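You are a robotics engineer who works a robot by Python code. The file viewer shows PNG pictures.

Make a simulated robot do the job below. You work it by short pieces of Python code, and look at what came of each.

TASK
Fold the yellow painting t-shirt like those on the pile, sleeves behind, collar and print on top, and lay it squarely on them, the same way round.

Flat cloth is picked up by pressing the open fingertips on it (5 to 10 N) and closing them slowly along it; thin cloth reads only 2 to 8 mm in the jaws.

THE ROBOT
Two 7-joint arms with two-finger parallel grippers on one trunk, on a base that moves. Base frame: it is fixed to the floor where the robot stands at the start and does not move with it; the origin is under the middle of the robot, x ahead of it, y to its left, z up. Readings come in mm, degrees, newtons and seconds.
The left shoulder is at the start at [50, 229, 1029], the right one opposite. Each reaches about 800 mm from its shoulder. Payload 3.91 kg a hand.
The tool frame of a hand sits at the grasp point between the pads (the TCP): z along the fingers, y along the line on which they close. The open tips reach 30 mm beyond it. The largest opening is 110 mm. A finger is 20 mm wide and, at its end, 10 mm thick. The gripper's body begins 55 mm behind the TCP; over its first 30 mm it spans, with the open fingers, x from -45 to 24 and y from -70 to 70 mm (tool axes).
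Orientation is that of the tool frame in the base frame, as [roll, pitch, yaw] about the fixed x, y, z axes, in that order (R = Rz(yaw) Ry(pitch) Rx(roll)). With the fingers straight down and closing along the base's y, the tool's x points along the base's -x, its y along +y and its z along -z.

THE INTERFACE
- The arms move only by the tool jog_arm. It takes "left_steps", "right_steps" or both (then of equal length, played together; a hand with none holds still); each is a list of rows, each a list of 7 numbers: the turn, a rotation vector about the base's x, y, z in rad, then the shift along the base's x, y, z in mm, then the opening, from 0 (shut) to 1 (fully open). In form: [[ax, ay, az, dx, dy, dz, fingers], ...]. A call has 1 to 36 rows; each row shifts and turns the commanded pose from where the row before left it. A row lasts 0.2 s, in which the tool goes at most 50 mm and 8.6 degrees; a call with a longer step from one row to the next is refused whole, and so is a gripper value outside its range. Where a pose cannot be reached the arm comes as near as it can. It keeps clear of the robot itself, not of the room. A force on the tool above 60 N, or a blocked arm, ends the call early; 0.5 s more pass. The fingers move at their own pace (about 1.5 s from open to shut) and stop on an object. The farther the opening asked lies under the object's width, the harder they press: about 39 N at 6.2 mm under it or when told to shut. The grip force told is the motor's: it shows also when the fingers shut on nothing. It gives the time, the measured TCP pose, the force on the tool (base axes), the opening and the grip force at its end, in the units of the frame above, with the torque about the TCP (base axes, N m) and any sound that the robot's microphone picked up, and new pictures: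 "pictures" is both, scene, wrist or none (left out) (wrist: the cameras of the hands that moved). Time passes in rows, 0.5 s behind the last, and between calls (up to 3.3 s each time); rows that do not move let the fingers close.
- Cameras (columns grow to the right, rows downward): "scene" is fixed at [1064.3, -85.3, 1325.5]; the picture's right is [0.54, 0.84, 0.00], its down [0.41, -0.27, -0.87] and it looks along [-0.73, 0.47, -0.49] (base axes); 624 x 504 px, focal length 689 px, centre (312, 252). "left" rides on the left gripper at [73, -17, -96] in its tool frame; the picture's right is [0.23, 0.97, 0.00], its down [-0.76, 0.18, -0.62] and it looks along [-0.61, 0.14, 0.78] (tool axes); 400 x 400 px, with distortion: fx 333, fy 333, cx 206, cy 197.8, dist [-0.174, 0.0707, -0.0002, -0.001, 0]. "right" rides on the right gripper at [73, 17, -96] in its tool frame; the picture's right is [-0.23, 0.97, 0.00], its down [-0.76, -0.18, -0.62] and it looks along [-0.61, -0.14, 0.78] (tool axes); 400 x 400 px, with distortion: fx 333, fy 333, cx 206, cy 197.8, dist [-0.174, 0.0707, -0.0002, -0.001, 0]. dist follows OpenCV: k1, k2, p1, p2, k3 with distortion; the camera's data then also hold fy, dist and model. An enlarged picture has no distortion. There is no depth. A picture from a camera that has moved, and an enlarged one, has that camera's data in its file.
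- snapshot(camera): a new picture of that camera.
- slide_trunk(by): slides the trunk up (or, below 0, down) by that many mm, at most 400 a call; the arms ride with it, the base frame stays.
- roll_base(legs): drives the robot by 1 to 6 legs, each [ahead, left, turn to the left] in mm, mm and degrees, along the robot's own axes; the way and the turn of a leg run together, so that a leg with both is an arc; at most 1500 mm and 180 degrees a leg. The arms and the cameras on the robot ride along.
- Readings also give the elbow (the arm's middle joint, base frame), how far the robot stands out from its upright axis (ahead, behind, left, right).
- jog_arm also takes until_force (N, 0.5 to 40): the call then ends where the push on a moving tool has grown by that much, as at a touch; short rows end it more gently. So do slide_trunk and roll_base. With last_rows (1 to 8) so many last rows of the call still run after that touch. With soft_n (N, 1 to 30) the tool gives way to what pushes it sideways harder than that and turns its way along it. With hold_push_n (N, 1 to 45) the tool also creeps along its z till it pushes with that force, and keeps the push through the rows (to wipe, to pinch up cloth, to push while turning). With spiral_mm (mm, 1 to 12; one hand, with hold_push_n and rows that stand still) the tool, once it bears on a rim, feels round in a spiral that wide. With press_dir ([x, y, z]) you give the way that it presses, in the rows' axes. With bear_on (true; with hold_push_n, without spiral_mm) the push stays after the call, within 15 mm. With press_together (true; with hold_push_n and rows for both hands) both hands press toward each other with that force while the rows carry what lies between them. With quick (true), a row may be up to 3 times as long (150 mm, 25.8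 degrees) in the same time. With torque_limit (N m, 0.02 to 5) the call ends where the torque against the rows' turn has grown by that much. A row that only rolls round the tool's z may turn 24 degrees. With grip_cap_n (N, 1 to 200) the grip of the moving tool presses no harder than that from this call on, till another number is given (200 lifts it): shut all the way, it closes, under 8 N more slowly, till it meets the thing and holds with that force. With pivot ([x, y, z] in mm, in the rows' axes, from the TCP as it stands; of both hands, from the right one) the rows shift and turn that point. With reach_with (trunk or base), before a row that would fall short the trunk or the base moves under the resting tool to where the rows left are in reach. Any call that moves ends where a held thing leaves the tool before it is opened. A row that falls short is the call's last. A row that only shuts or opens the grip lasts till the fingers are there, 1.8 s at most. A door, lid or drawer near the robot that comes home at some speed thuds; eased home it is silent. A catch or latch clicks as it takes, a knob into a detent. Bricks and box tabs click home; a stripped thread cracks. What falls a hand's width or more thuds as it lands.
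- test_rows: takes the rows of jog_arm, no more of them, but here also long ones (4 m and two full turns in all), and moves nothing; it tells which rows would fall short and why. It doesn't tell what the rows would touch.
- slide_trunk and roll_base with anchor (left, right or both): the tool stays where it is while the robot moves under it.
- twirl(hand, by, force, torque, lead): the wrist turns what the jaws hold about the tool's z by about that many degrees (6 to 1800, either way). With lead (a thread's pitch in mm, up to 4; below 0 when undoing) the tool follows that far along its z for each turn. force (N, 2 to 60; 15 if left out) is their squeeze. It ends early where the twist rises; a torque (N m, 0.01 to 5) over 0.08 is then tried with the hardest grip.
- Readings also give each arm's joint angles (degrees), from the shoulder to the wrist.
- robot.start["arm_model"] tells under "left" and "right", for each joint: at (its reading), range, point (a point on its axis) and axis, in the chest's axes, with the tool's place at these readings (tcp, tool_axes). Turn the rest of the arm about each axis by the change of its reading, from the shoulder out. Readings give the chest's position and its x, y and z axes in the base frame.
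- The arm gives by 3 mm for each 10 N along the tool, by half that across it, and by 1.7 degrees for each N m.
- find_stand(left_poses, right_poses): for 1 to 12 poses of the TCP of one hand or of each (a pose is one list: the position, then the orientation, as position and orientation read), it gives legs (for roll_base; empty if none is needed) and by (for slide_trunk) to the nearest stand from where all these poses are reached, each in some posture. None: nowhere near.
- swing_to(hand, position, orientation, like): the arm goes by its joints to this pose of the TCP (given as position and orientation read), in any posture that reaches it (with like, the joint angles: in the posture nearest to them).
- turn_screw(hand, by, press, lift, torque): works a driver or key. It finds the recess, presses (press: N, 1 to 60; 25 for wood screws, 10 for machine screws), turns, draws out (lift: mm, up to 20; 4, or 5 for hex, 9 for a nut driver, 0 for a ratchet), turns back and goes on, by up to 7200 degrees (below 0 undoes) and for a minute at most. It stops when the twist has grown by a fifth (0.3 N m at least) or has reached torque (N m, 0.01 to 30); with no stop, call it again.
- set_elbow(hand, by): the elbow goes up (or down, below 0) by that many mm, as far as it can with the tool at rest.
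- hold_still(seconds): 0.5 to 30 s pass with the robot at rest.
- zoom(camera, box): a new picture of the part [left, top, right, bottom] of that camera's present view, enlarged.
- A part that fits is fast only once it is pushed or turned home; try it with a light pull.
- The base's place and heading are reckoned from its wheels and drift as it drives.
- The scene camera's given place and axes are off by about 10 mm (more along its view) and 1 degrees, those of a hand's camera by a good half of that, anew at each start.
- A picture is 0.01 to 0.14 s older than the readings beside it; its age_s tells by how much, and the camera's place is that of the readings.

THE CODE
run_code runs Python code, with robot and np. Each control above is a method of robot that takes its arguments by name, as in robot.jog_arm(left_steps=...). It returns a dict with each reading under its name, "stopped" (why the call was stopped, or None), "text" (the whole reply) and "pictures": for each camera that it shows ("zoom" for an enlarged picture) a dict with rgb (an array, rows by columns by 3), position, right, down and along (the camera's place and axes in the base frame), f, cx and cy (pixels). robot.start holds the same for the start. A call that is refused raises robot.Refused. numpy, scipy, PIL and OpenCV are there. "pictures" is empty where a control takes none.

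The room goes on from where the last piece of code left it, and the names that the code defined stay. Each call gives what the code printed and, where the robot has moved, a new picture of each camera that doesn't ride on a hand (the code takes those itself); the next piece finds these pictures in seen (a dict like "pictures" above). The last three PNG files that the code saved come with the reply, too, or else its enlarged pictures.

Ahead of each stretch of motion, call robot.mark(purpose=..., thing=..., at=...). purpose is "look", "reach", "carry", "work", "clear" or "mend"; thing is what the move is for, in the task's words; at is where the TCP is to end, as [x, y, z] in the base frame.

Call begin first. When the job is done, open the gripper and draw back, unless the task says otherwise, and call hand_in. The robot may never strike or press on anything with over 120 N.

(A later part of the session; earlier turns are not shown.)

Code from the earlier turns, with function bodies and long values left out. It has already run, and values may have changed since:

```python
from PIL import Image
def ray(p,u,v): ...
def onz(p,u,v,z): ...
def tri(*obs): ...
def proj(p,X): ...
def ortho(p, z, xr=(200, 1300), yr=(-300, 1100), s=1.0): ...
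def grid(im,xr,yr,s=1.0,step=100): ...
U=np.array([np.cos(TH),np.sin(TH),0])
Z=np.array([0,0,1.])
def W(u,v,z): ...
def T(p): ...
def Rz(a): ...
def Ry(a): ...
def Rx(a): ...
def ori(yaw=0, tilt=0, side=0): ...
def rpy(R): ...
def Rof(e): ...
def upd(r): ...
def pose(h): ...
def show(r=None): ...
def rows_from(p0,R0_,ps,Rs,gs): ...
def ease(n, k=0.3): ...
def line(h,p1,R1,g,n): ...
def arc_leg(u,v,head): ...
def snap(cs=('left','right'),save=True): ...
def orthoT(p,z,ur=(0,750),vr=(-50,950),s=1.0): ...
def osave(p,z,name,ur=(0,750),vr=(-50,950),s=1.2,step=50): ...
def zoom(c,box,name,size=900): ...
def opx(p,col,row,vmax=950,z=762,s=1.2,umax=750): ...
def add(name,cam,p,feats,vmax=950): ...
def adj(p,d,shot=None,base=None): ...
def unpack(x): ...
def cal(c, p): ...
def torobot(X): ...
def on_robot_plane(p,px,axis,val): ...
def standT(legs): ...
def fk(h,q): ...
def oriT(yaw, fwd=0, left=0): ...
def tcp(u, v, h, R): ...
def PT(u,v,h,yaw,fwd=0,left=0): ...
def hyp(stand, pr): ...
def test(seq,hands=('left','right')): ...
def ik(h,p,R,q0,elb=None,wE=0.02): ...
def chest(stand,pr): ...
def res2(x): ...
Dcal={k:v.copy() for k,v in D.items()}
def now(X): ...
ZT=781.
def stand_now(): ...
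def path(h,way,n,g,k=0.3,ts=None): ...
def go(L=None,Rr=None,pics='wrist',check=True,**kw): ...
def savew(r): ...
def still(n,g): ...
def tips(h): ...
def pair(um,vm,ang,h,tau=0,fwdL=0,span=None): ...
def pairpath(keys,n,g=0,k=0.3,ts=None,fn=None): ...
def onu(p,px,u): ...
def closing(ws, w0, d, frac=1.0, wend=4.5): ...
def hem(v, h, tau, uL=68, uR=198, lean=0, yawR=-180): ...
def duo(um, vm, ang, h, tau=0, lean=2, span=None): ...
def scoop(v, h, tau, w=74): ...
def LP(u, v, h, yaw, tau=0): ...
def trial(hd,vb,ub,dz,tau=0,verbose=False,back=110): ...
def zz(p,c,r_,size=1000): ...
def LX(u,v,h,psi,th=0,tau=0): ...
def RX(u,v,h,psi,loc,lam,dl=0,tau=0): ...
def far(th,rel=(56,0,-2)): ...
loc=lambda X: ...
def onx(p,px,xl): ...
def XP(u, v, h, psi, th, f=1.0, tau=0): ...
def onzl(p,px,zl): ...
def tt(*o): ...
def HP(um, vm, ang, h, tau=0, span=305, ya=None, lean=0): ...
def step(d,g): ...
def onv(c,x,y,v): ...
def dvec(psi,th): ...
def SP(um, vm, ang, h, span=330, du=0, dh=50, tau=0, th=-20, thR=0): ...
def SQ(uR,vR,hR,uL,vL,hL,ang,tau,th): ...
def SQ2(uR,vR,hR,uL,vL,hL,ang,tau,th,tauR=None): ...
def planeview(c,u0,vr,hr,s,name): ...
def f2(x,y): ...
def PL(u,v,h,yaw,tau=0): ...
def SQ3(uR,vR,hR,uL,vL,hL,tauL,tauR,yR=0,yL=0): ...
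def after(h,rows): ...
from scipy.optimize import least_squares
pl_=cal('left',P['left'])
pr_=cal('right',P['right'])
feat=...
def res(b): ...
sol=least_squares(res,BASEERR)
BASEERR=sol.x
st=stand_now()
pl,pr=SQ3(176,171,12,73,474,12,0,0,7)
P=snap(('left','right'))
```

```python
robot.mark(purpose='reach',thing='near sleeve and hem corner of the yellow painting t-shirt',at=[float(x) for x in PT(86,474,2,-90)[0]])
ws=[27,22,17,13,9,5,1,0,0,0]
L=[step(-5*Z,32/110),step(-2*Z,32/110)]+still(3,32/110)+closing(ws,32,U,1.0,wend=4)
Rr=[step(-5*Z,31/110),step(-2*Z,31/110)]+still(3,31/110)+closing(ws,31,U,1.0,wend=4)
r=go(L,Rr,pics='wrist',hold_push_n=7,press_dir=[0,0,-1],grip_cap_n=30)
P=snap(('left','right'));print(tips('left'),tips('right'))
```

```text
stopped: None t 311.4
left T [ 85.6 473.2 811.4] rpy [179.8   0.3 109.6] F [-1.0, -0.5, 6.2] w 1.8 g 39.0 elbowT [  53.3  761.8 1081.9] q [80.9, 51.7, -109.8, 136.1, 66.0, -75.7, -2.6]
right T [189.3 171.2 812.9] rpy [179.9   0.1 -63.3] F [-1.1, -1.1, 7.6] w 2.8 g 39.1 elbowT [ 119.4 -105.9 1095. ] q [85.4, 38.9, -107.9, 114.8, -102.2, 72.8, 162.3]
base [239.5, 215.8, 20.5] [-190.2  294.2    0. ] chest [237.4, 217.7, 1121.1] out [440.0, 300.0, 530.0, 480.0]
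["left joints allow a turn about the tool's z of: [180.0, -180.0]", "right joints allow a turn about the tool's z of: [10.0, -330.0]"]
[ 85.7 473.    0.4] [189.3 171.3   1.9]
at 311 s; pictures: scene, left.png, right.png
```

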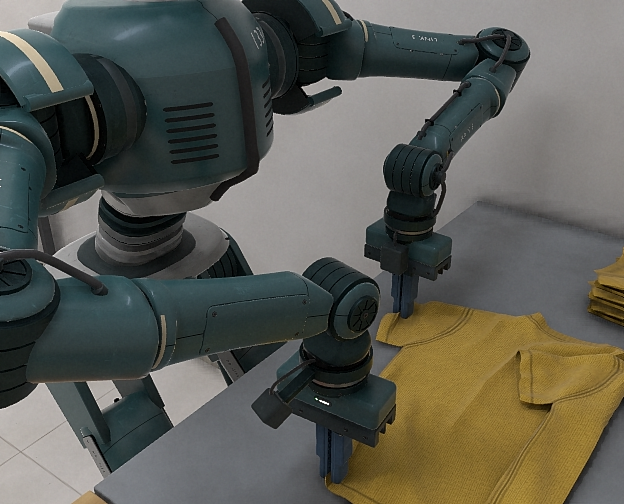

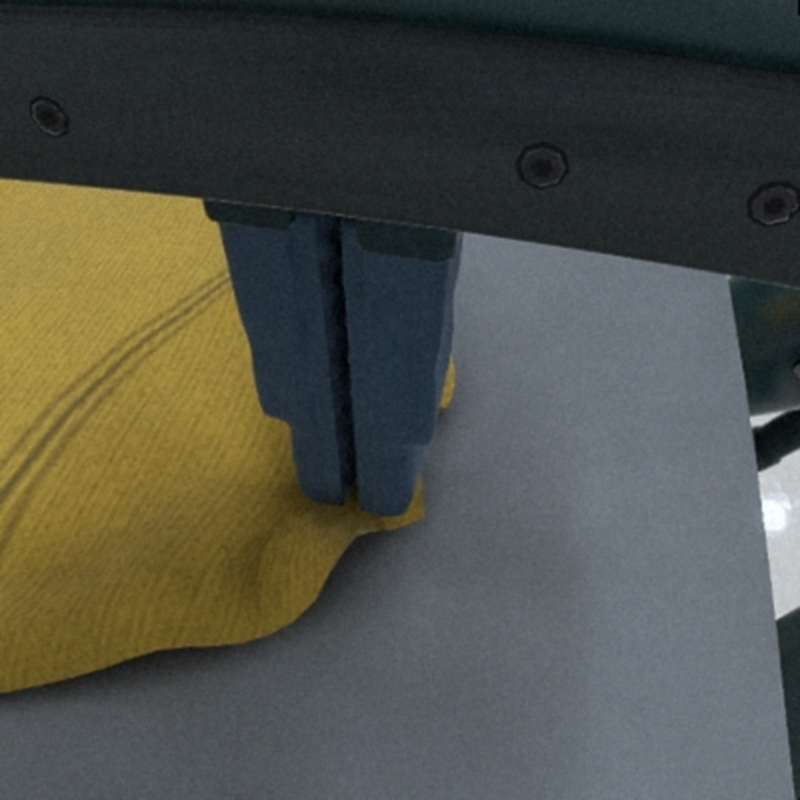

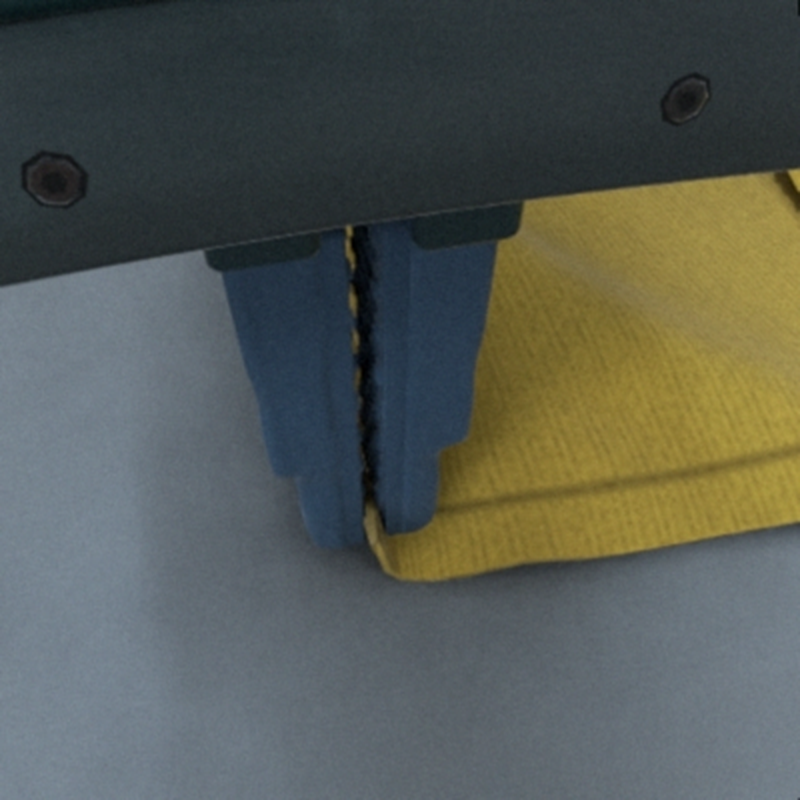

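```python
pl,pr=SQ3(191,171,12,100,473,45,0,-5,7)
robot.mark(purpose='work',thing='second side fold of the yellow painting t-shirt',at=[float(x) for x in pl[0]])
r=go(path('left',[pl],4,0),path('right',[pr],4,0),pics='wrist')
P=snap(('left','right'))
zs=zoom('scene',[340,230,520,410],'zs.png',800)
```

```text
stopped: None t 312.7
left T [101.2 473.  854. ] rpy [-179.9   -0.2  109.3] F [0.3, -0.3, -0.5] w 1.8 g 39.4 elbowT [  54.9  763.6 1102.9] q [86.5, 52.1, -104.8, 136.3, 75.7, -79.7, -5.6]
right T [194.  170.9 820.5] rpy [175.1   0.7 -63.8] F [-0.6, 0.2, 0.6] w 2.4 g 38.7 elbowT [ 121.4 -103.5 1097. ] q [85.8, 38.2, -106.2, 111.1, -95.2, 75.0, 157.7]
base [239.5, 215.8, 20.5] [-190.2  294.2    0. ] chest [238.1, 217.9, 1121.1] out [450.0, 300.0, 530.0, 470.0]
["left joints allow a turn about the tool's z of: [170.0, -180.0]", "right joints allow a turn about the tool's z of: [10.0, -330.0]"]
at 313 s; pictures: scene, left.png, right.png, zs.png
```

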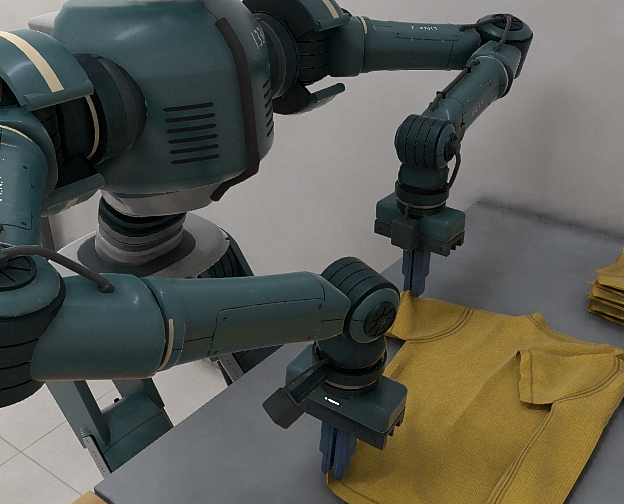

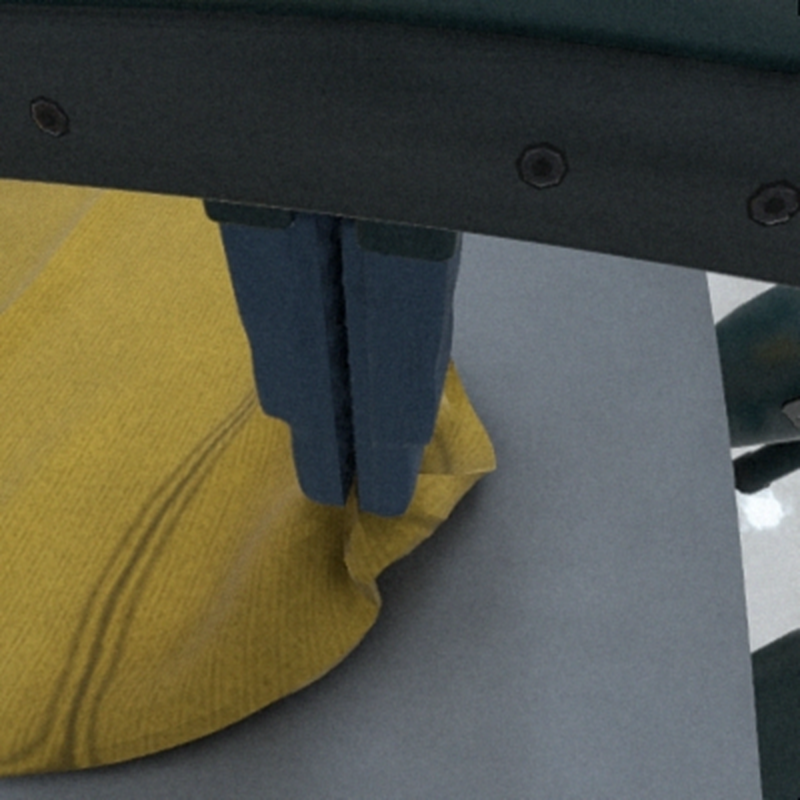

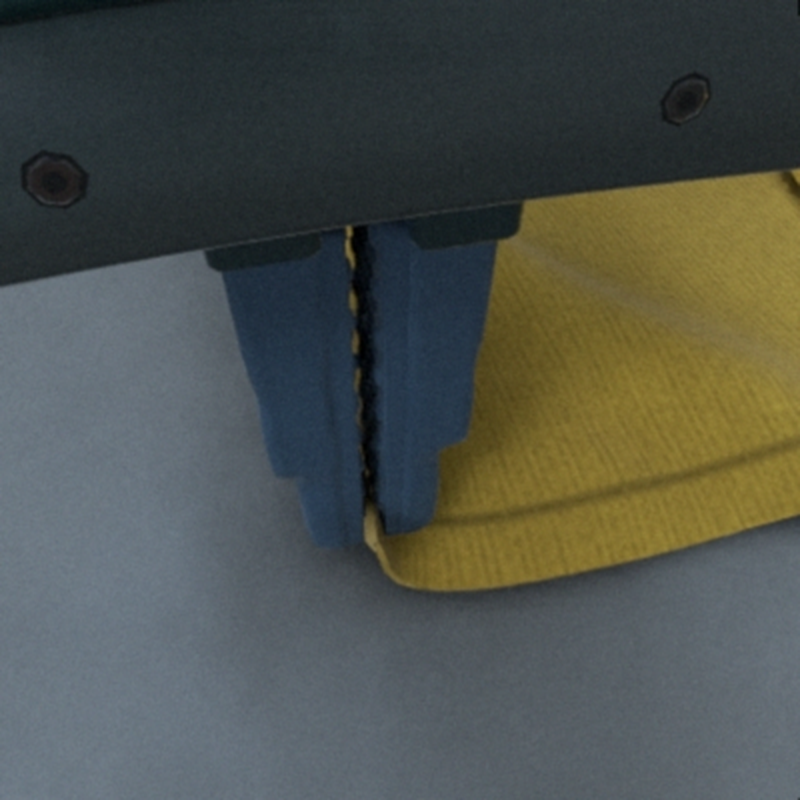

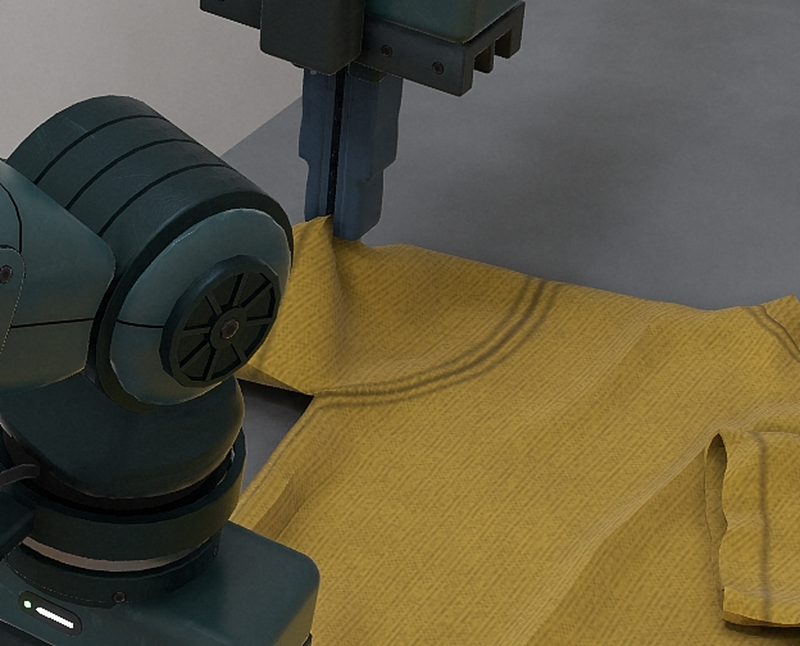

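```python
tl,tr=tips('left'),tips('right')
keys=[(*tr,*tl,0,-5,7),(197,171,22,140,474,92,0,-12,7),(210,171,28,200,474,114,0,-22,5),(224,171,24,262,474,96,-5,-32,3),(232,171,15,312,474,36,-12,-38,0)]
L,Rr=pairpath(keys,13,0,fn=SQ3)
robot.mark(purpose='work',thing='second side fold of the yellow painting t-shirt',at=[float(x) for x in SQ3(*keys[-1])[0][0]])
r=go(L,Rr,pics='wrist')
if r is not None:
    P=snap(('left','right','scene'))
```

```text
left max step [28.1  2.5] start off [ 0.1 -0.1 -0. ]
right max step [8.4 4.5] start off [-0.  -0.1  0. ]
stopped: None t 315.9
left T [318.3 474.6 846.5] rpy [-168.4    0.1  109.7] F [0.4, 0.1, -0.1] w 1.8 g 39.2 elbowT [ 132.1  664.  1096.1] q [85.3, 28.9, -99.1, 73.6, 97.3, -86.3, -46.9]
right T [249.9 170.7 818.5] rpy [141.9   0.  -70.2] F [-1.4, 0.3, 1.0] w 2.4 g 38.8 elbowT [ 156.5  -19.4 1065. ] q [79.8, 21.2, -102.6, 64.9, -65.3, 98.9, 133.4]
base [239.5, 215.8, 20.5] [-190.2  294.2    0. ] chest [238.0, 218.0, 1122.2] out [610.0, 300.0, 430.0, 390.0]
["left joints allow a turn about the tool's z of: [120.0, -220.0]", "right joints allow a turn about the tool's z of: [40.0, -310.0]"]
at 316 s; pictures: scene, left.png, right.png, scene.png
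```

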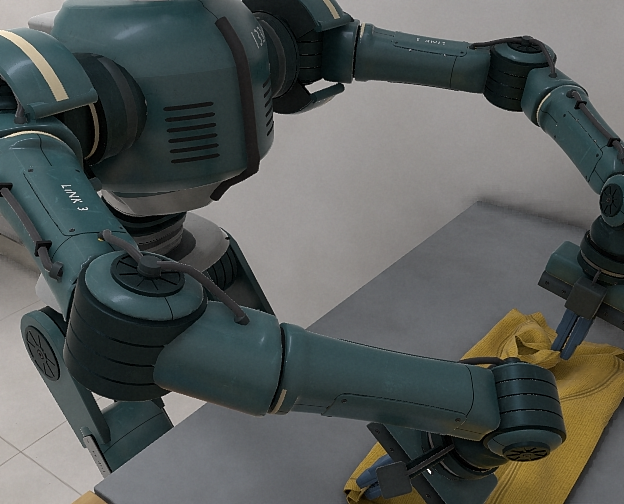

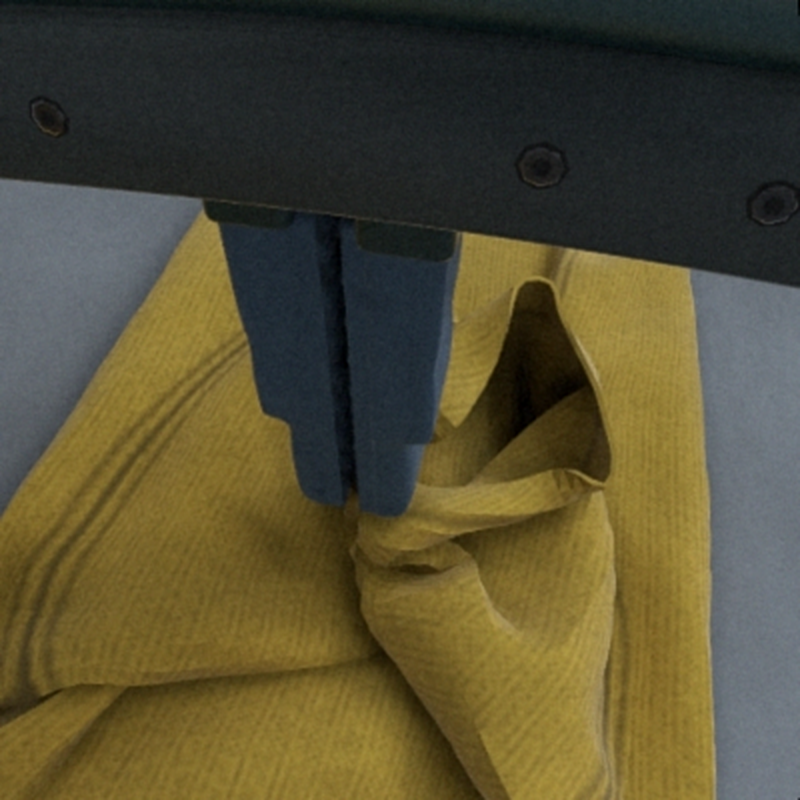

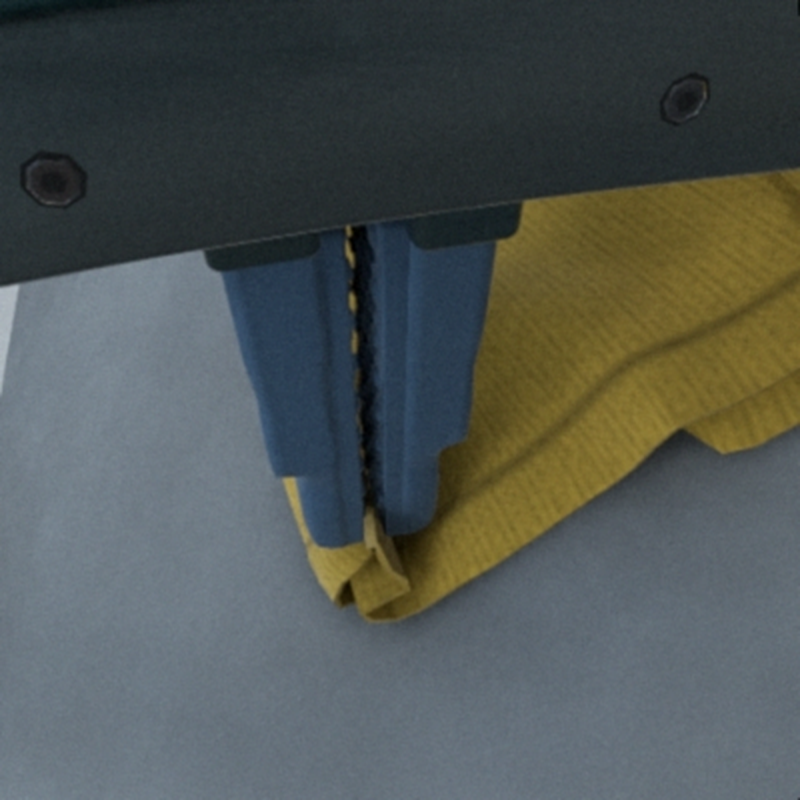

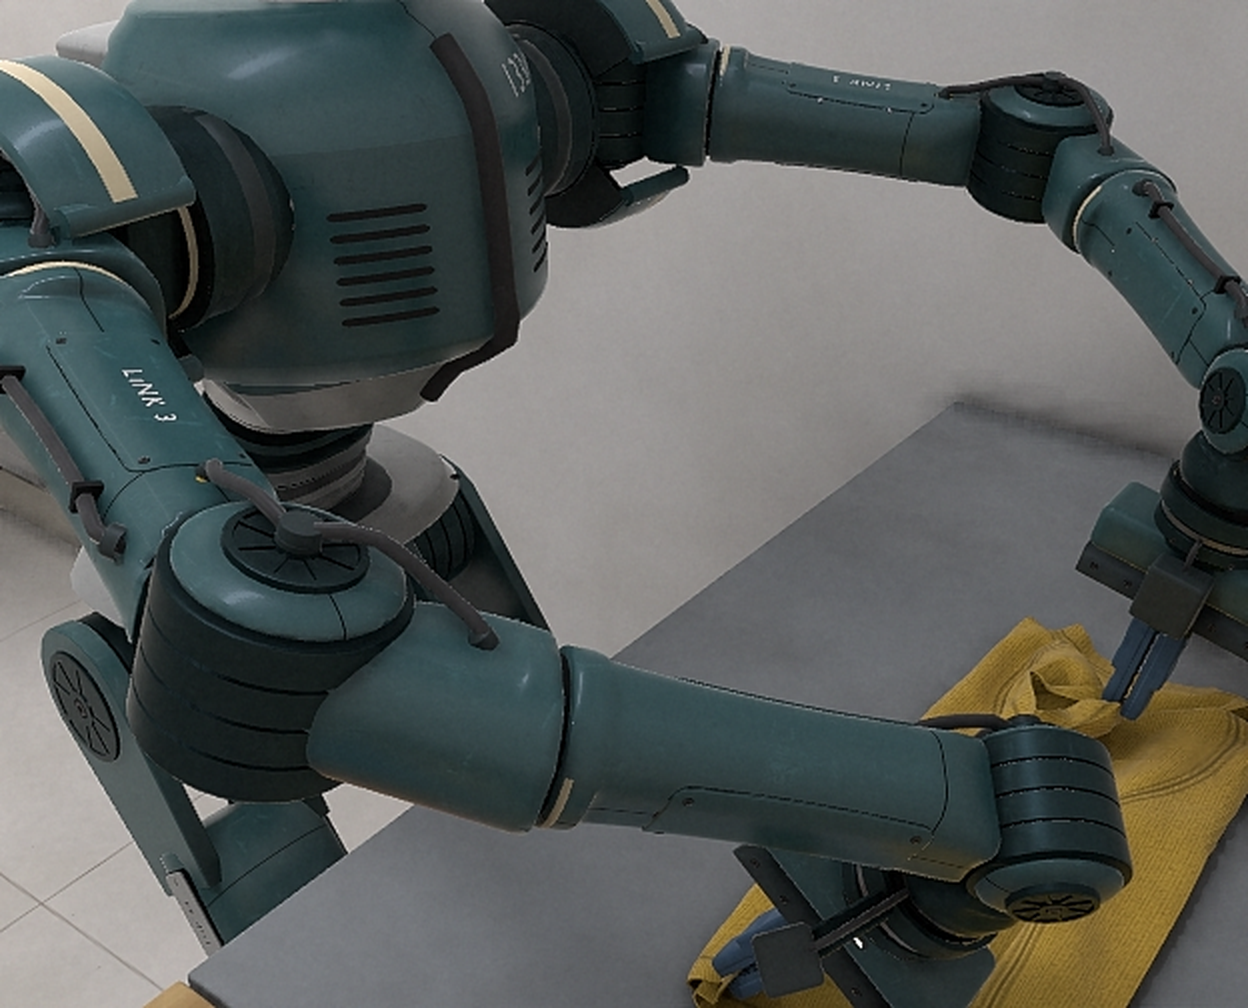

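```python
osave(cal('scene',P['scene']),ZT+8,'os.png',(150,450),(100,650),1.9,25)
osave(cal('left',P['left']),ZT+8,'ol.png',(150,420),(250,580),3,25)
osave(cal('right',P['right']),ZT+6,'or.png',(150,350),(100,300),3.5,25)
```

```text
at 316 s; pictures: os.png, ol.png, or.png
```

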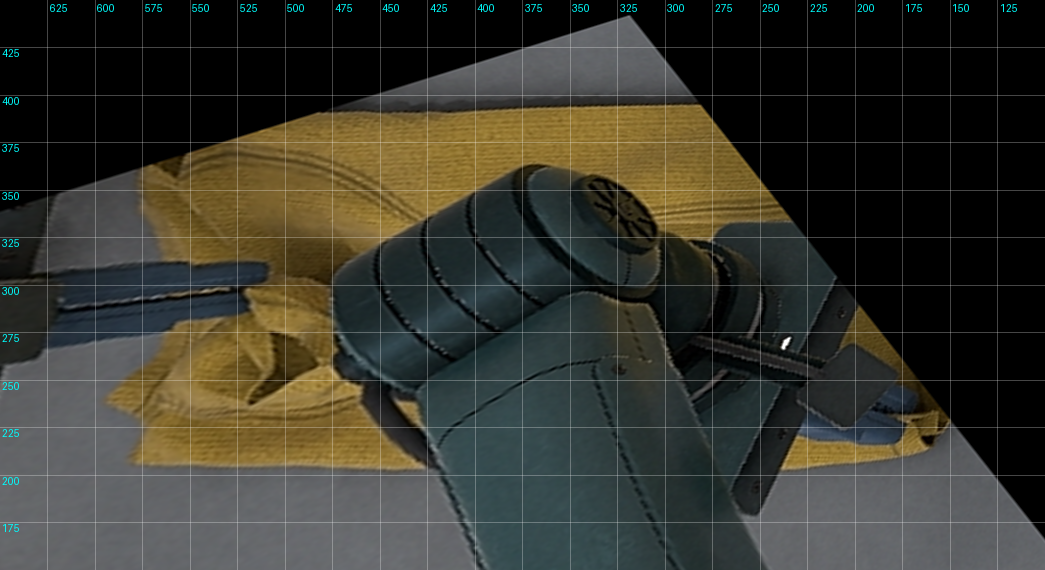

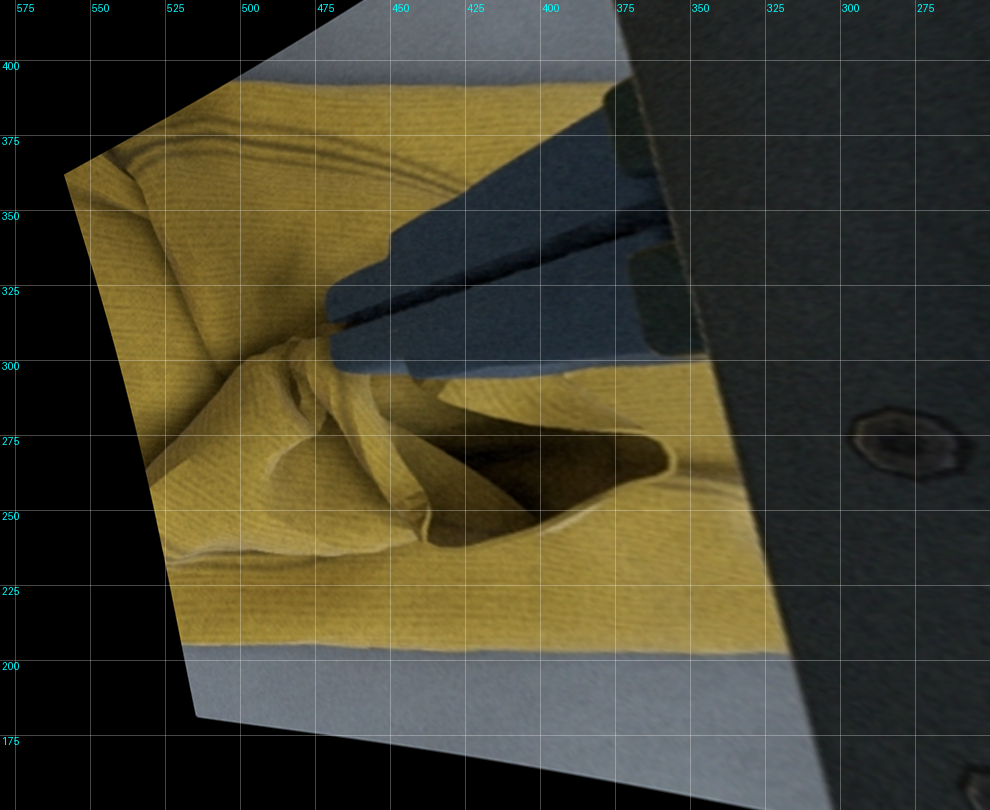

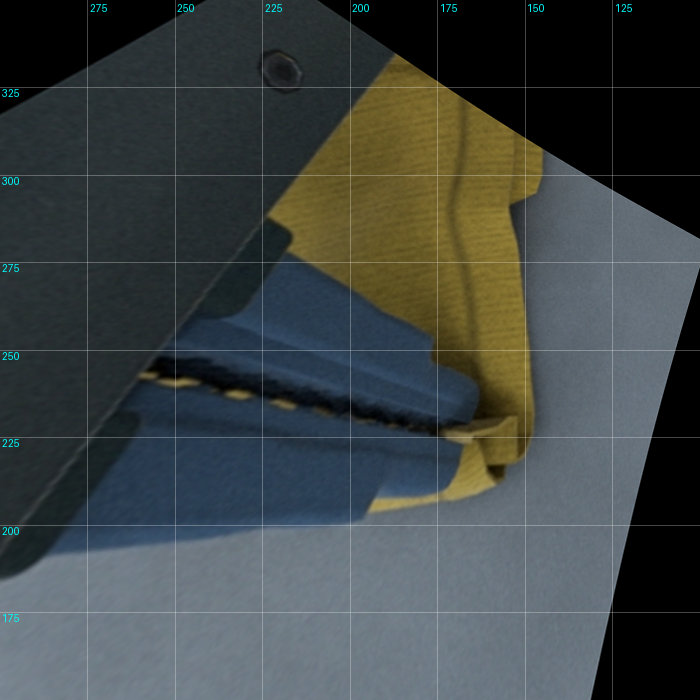

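```python
pl,pr=SQ3(249,171,16,332,474,30,-14,-40,0)
robot.mark(purpose='work',thing='second side fold of the yellow painting t-shirt',at=[float(x) for x in pl[0]])
r=go(path('left',[pl],3,0),path('right',[pr],3,0),pics='wrist')
P=snap(('left','right','scene'))
osave(cal('scene',P['scene']),ZT+8,'os.png',(150,450),(100,650),1.9,25)
osave(cal('left',P['left']),ZT+8,'ol.png',(150,420),(250,580),3,25)
Image.fromarray(P['right']['rgb']).rotate(180).resize((800,800),Image.LANCZOS).save('right.png')
```

```text
stopped: None t 316.9
left T [339.6 473.6 840. ] rpy [-165.6   -0.3  109.4] F [0.2, 0.2, -0.1] w 1.8 g 39.6 elbowT [ 142.8  637.1 1087.9] q [83.9, 23.4, -98.6, 61.9, 98.8, -89.3, -53.2]
right T [268.3 171.5 820.3] rpy [140.    0.2 -70.4] F [-1.7, 0.6, 1.0] w 2.4 g 39.4 elbowT [ 161.     2.4 1060.8] q [79.2, 17.1, -102.4, 55.4, -64.4, 102.6, 128.9]
base [239.5, 215.8, 20.5] [-190.2  294.2    0. ] chest [238.1, 218.0, 1122.2] out [640.0, 300.0, 400.0, 370.0]
["left joints allow a turn about the tool's z of: [110.0, -230.0]", "right joints allow a turn about the tool's z of: [50.0, -300.0]"]
at 317 s; pictures: scene, os.png, ol.png, right.png
```

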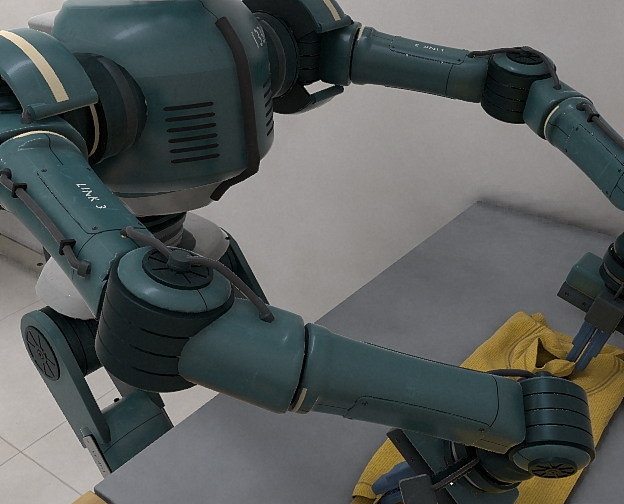

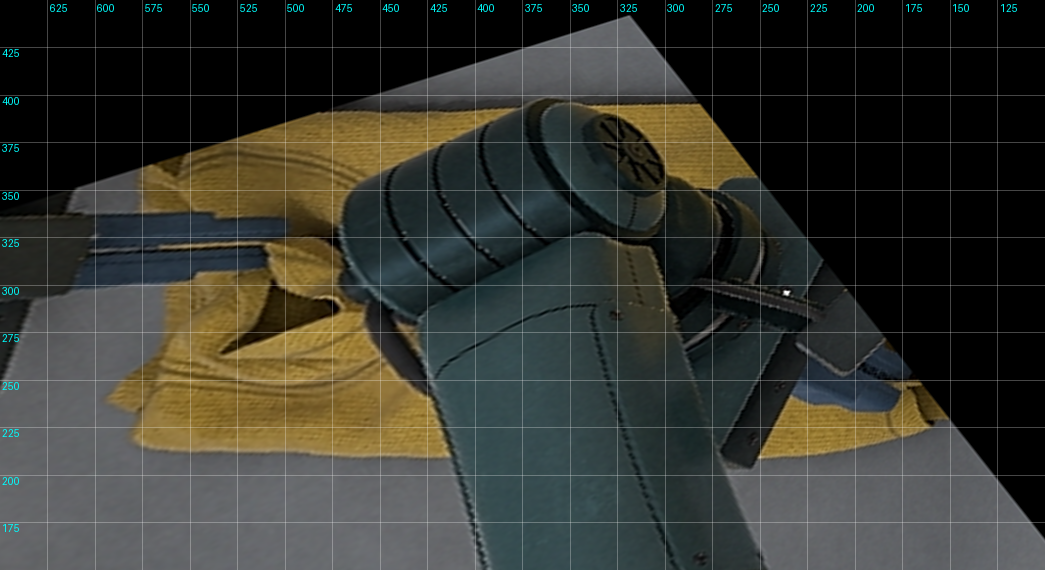

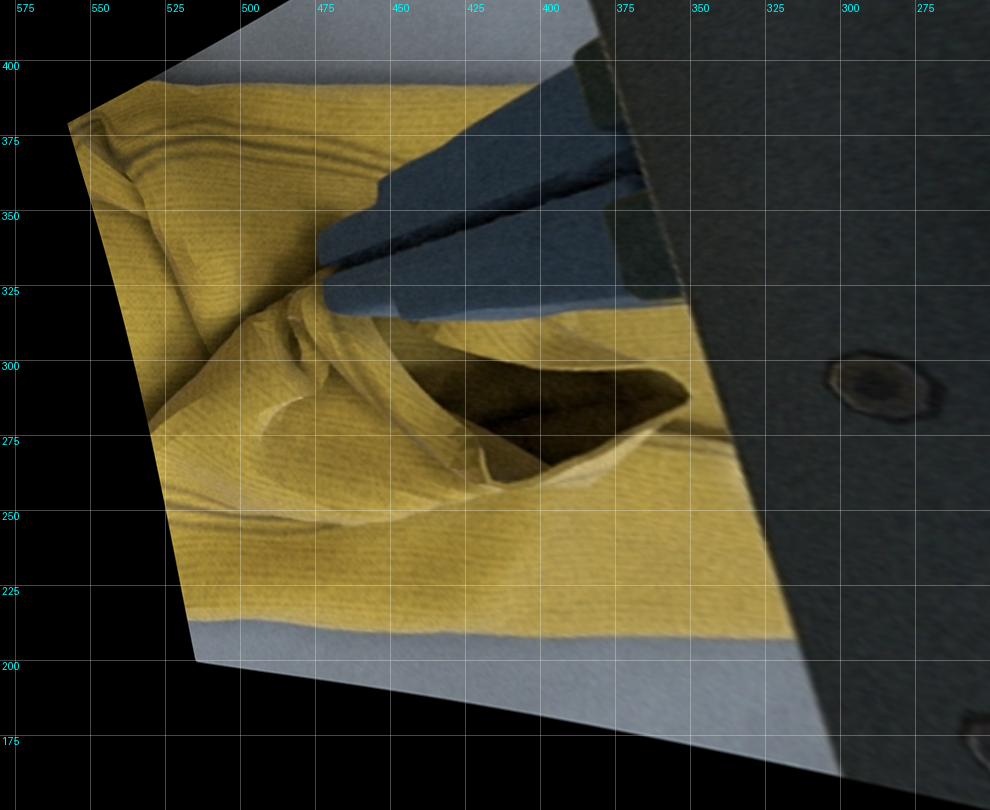

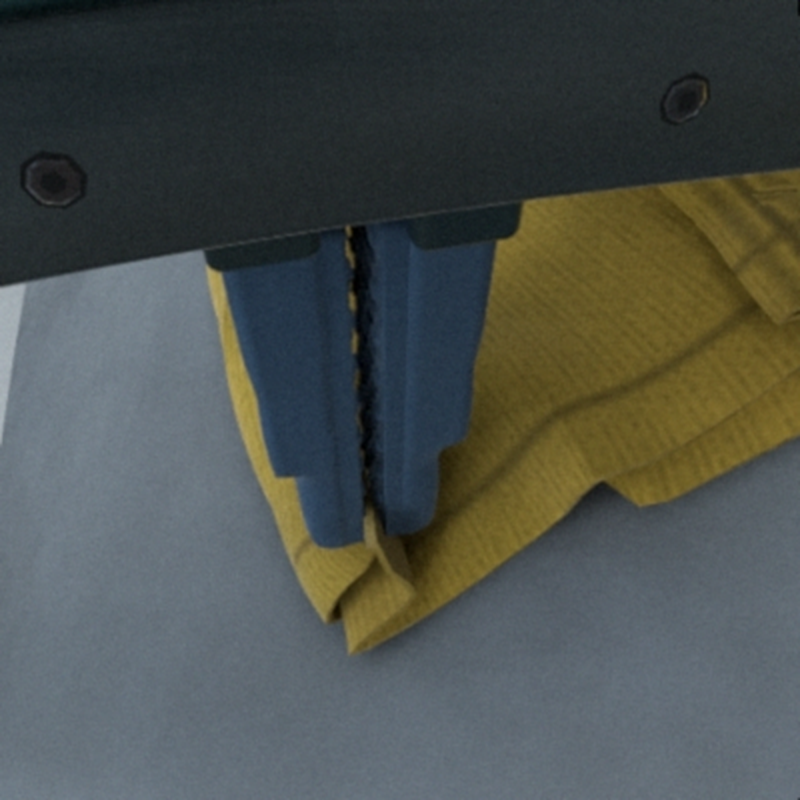

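```python
p0,Ra=pose('left');p1,Rb=pose('right')
pl,pr=SQ3(285,140,130,255,470,105,0,0,0)
robot.mark(purpose='clear',thing='yellow painting t-shirt',at=[float(x) for x in pl[0]])
L=still(2,0.13)+path('left',[(p0+[0,0,45]+3*U,Ra),pl],8,0.13,ts=[0,0.4,1])
Rr=still(2,0.13)+path('right',[(p1-Rb[:,2]*35+[0,0,5],Rb),pr],8,(0.13,0.3),ts=[0,0.25,1])
r=go(L,Rr,pics='wrist')
if r is not None:
    P=snap(('left','right'))
    zs=zoom('scene',[420,280,624,504],'zs.png',860)
```

```text
TOO FAST right (np.float64(20.627215149075386), np.float64(8.510802964236312))
stopped: None t 319.6
left T [254.9 470.2 916.3] rpy [179.9   0.1 109.4] F [0.2, 0.2, -0.4] w 14.0 g 0.0 elbowT [  94.1  724.2 1137.2] q [94.1, 41.9, -98.2, 104.9, 91.5, -83.8, -28.5]
right T [285.4 139.6 940.9] rpy [179.9   0.1 -70.9] F [-0.5, 0.2, 0.7] w 32.5 g 0.1 elbowT [ 116.6 -108.2 1158.1] q [98.7, 39.4, -100.1, 98.6, -83.9, 84.5, 149.8]
base [239.5, 215.8, 20.5] [-190.2  294.2    0. ] chest [238.1, 218.1, 1123.2] out [530.0, 300.0, 480.0, 480.0]
["left joints allow a turn about the tool's z of: [140.0, -200.0]", "right joints allow a turn about the tool's z of: [20.0, -320.0]"]
at 320 s; pictures: scene, left.png, right.png, zs.png
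```

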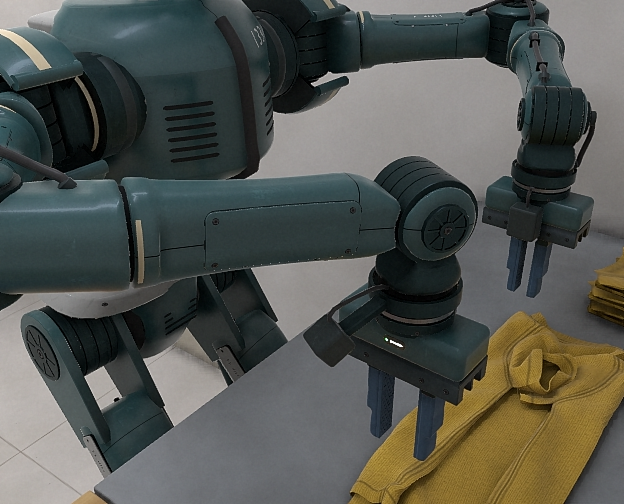

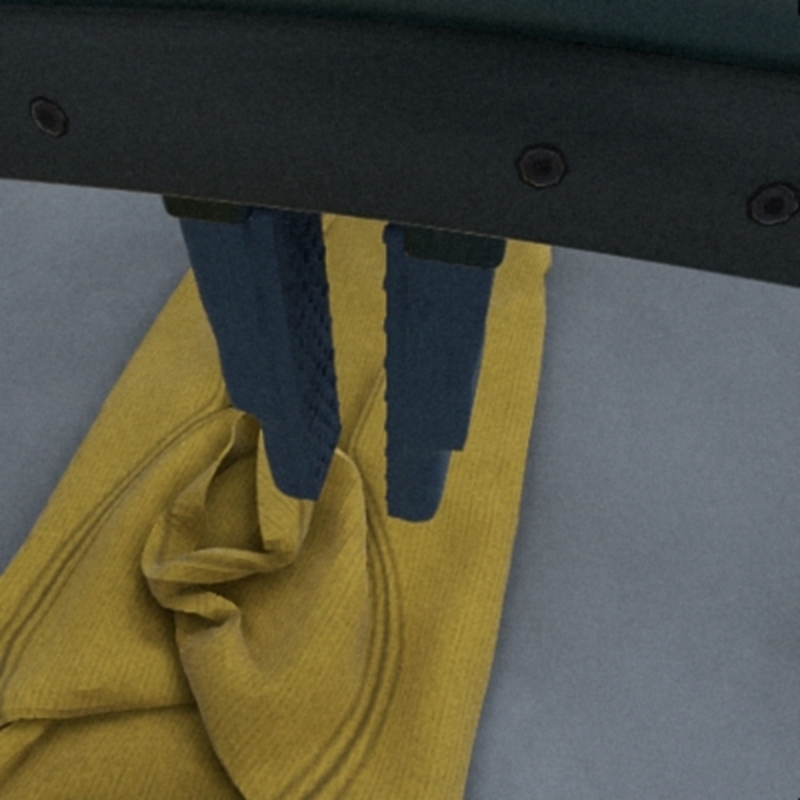

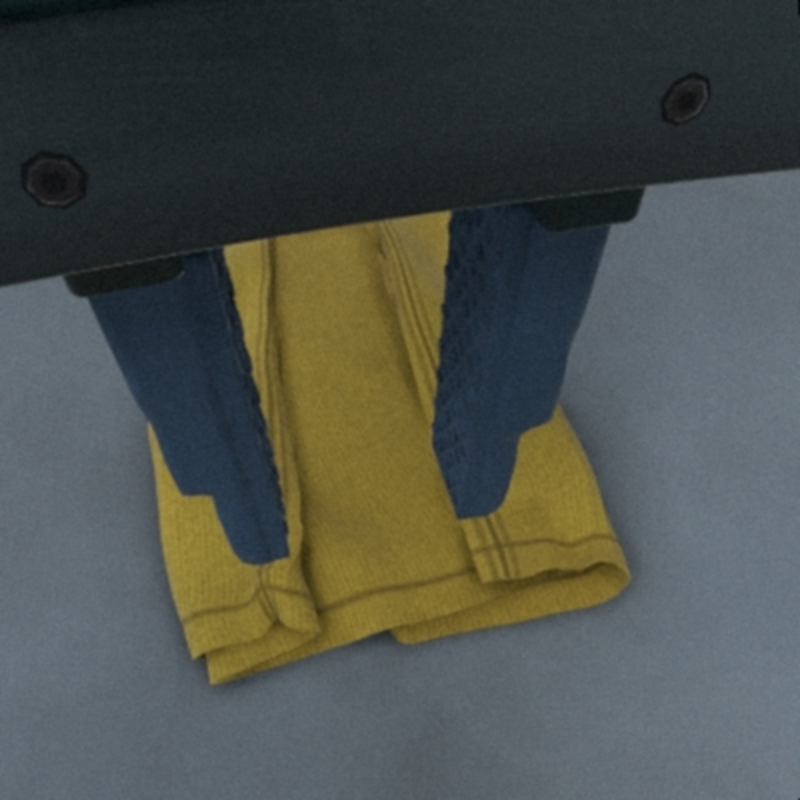

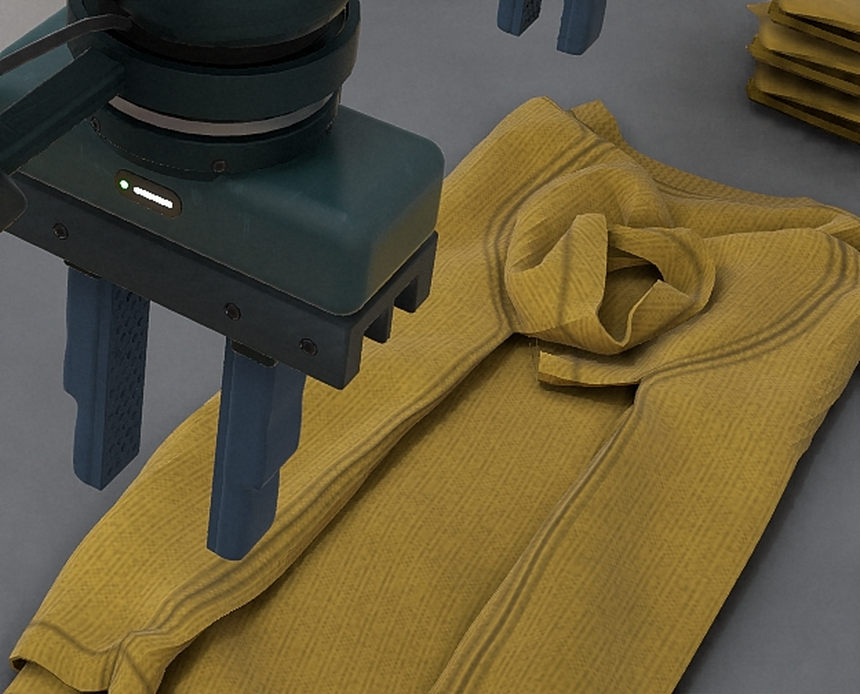

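```python
cs=cal('scene',zs);k=zs['rgb'].shape[1]/860;pl_=cal('left',P['left'])
print('top',tt((cs,603*k,215*k),(pl_,*f2(262,432))),'far wall',tt((cs,712*k,270*k),(pl_,*f2(145,565))),'under',tt((cs,512*k,335*k),(pl_,*f2(338,452))))
a=PL(238,447,32,0,-15);b=PL(300,447,27,0,-15);c=PL(368,447,25,0,-8);d=PL(378,455,70,0,0)
robot.mark(purpose='work',thing='second sleeve of the yellow painting t-shirt',at=[float(x) for x in c[0]])
L=path('left',[PL(236,455,75,-25,-8),a],14,(0.13,0.3),k=0.15)
r=go(L,None,pics='wrist')
if r is not None:
    r=go(path('left',[b,c,d],11,0.3),None,pics='wrist')
    P=snap(('left',))
    zs=zoom('scene',[420,280,624,504],'zs.png',860)
```

```text
top (array([298.5, 437.1,  61.1]), [1.4, 1.4]) far wall (array([332.6, 476.8,  26.6]), [0.7, 0.7]) under (array([282.8, 408. ,  13.4]), [0.1, 0.1])
stopped: None t 322.7
left T [245.9 446.5 841.2] rpy [-179.9  -14.8 -160.4] F [0.3, 0.0, -0.2] w 31.8 g 0.0 elbowT [ 122.5  682.3 1099. ] q [85.8, 32.6, -102.0, 90.7, 98.8, -83.9, 55.7]
right T [285.3 139.9 941.1] rpy [179.7   0.  -70.8] F [-0.3, 0.4, 0.2] w 32.5 g 0.1 elbowT [ 116.8 -107.6 1158. ] q [98.7, 39.3, -100.1, 98.5, -83.8, 84.6, 149.8]
base [239.5, 215.7, 20.5] [-190.2  294.1    0. ] chest [238.1, 218.1, 1123.6] out [540.0, 300.0, 450.0, 480.0]
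["left joints allow a turn about the tool's z of: [220.0, -120.0]"]
stopped: None t 325.4
left T [378.  455.5 881.3] rpy [-180.    -0.4 -160.5] F [-0.1, 0.4, 0.0] w 31.8 g 0.0 elbowT [ 145.   637.2 1122. ] q [91.3, 23.4, -102.1, 66.8, 96.0, -80.1, 41.6]
right T [285.1 139.8 941.3] rpy [179.7   0.  -70.8] F [-0.1, 0.4, 0.7] w 32.5 g 0.0 elbowT [ 116.8 -107.6 1158. ] q [99.6, 39.2, -100.7, 98.5, -83.0, 84.6, 149.7]
base [239.5, 215.8, 20.5] [-190.2  294.2    0. ] chest [238.3, 217.9, 1119.6] out [620.0, 300.0, 400.0, 480.0]
["left joints allow a turn about the tool's z of: [210.0, -130.0]"]
at 325 s; pictures: scene, left.png, zs.png
```

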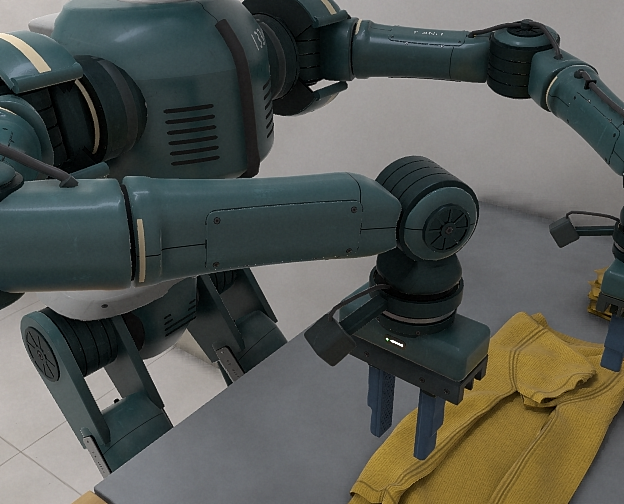

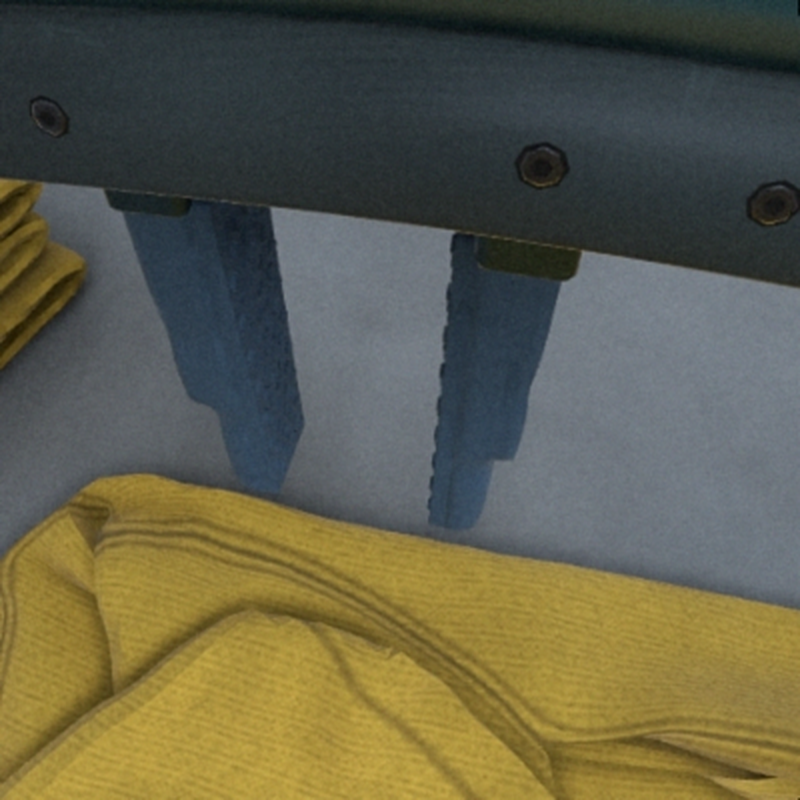

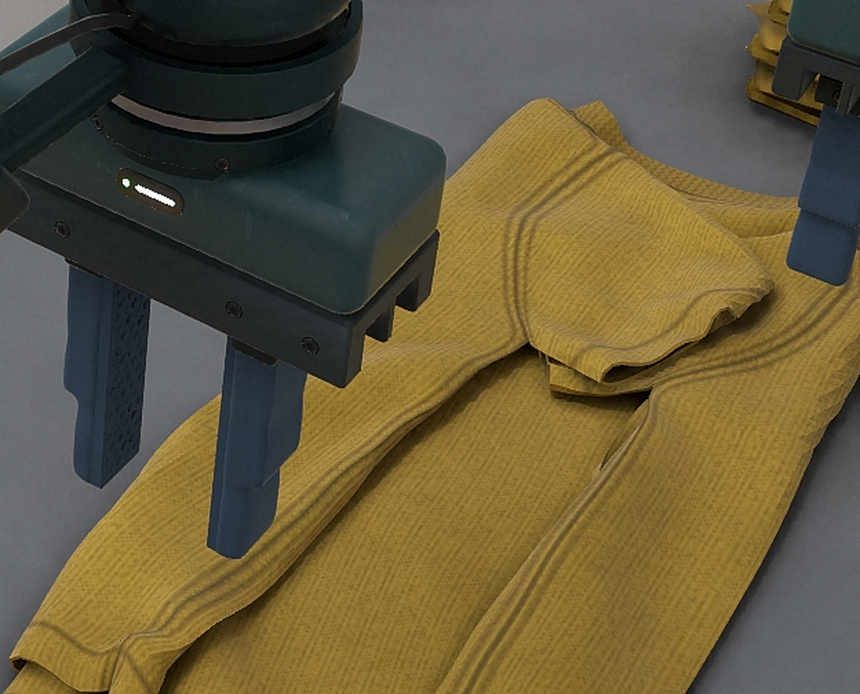

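```python
P['scene']=robot.snapshot(camera='scene')['pictures']['scene']
osave(cal('scene',P['scene']),ZT+10,'os.png',(150,450),(100,650),1.9,25)
osave(cal('left',P['left']),ZT+10,'ol.png',(250,450),(350,650),3,25)
```

```text
at 325 s; pictures: os.png, ol.png
```

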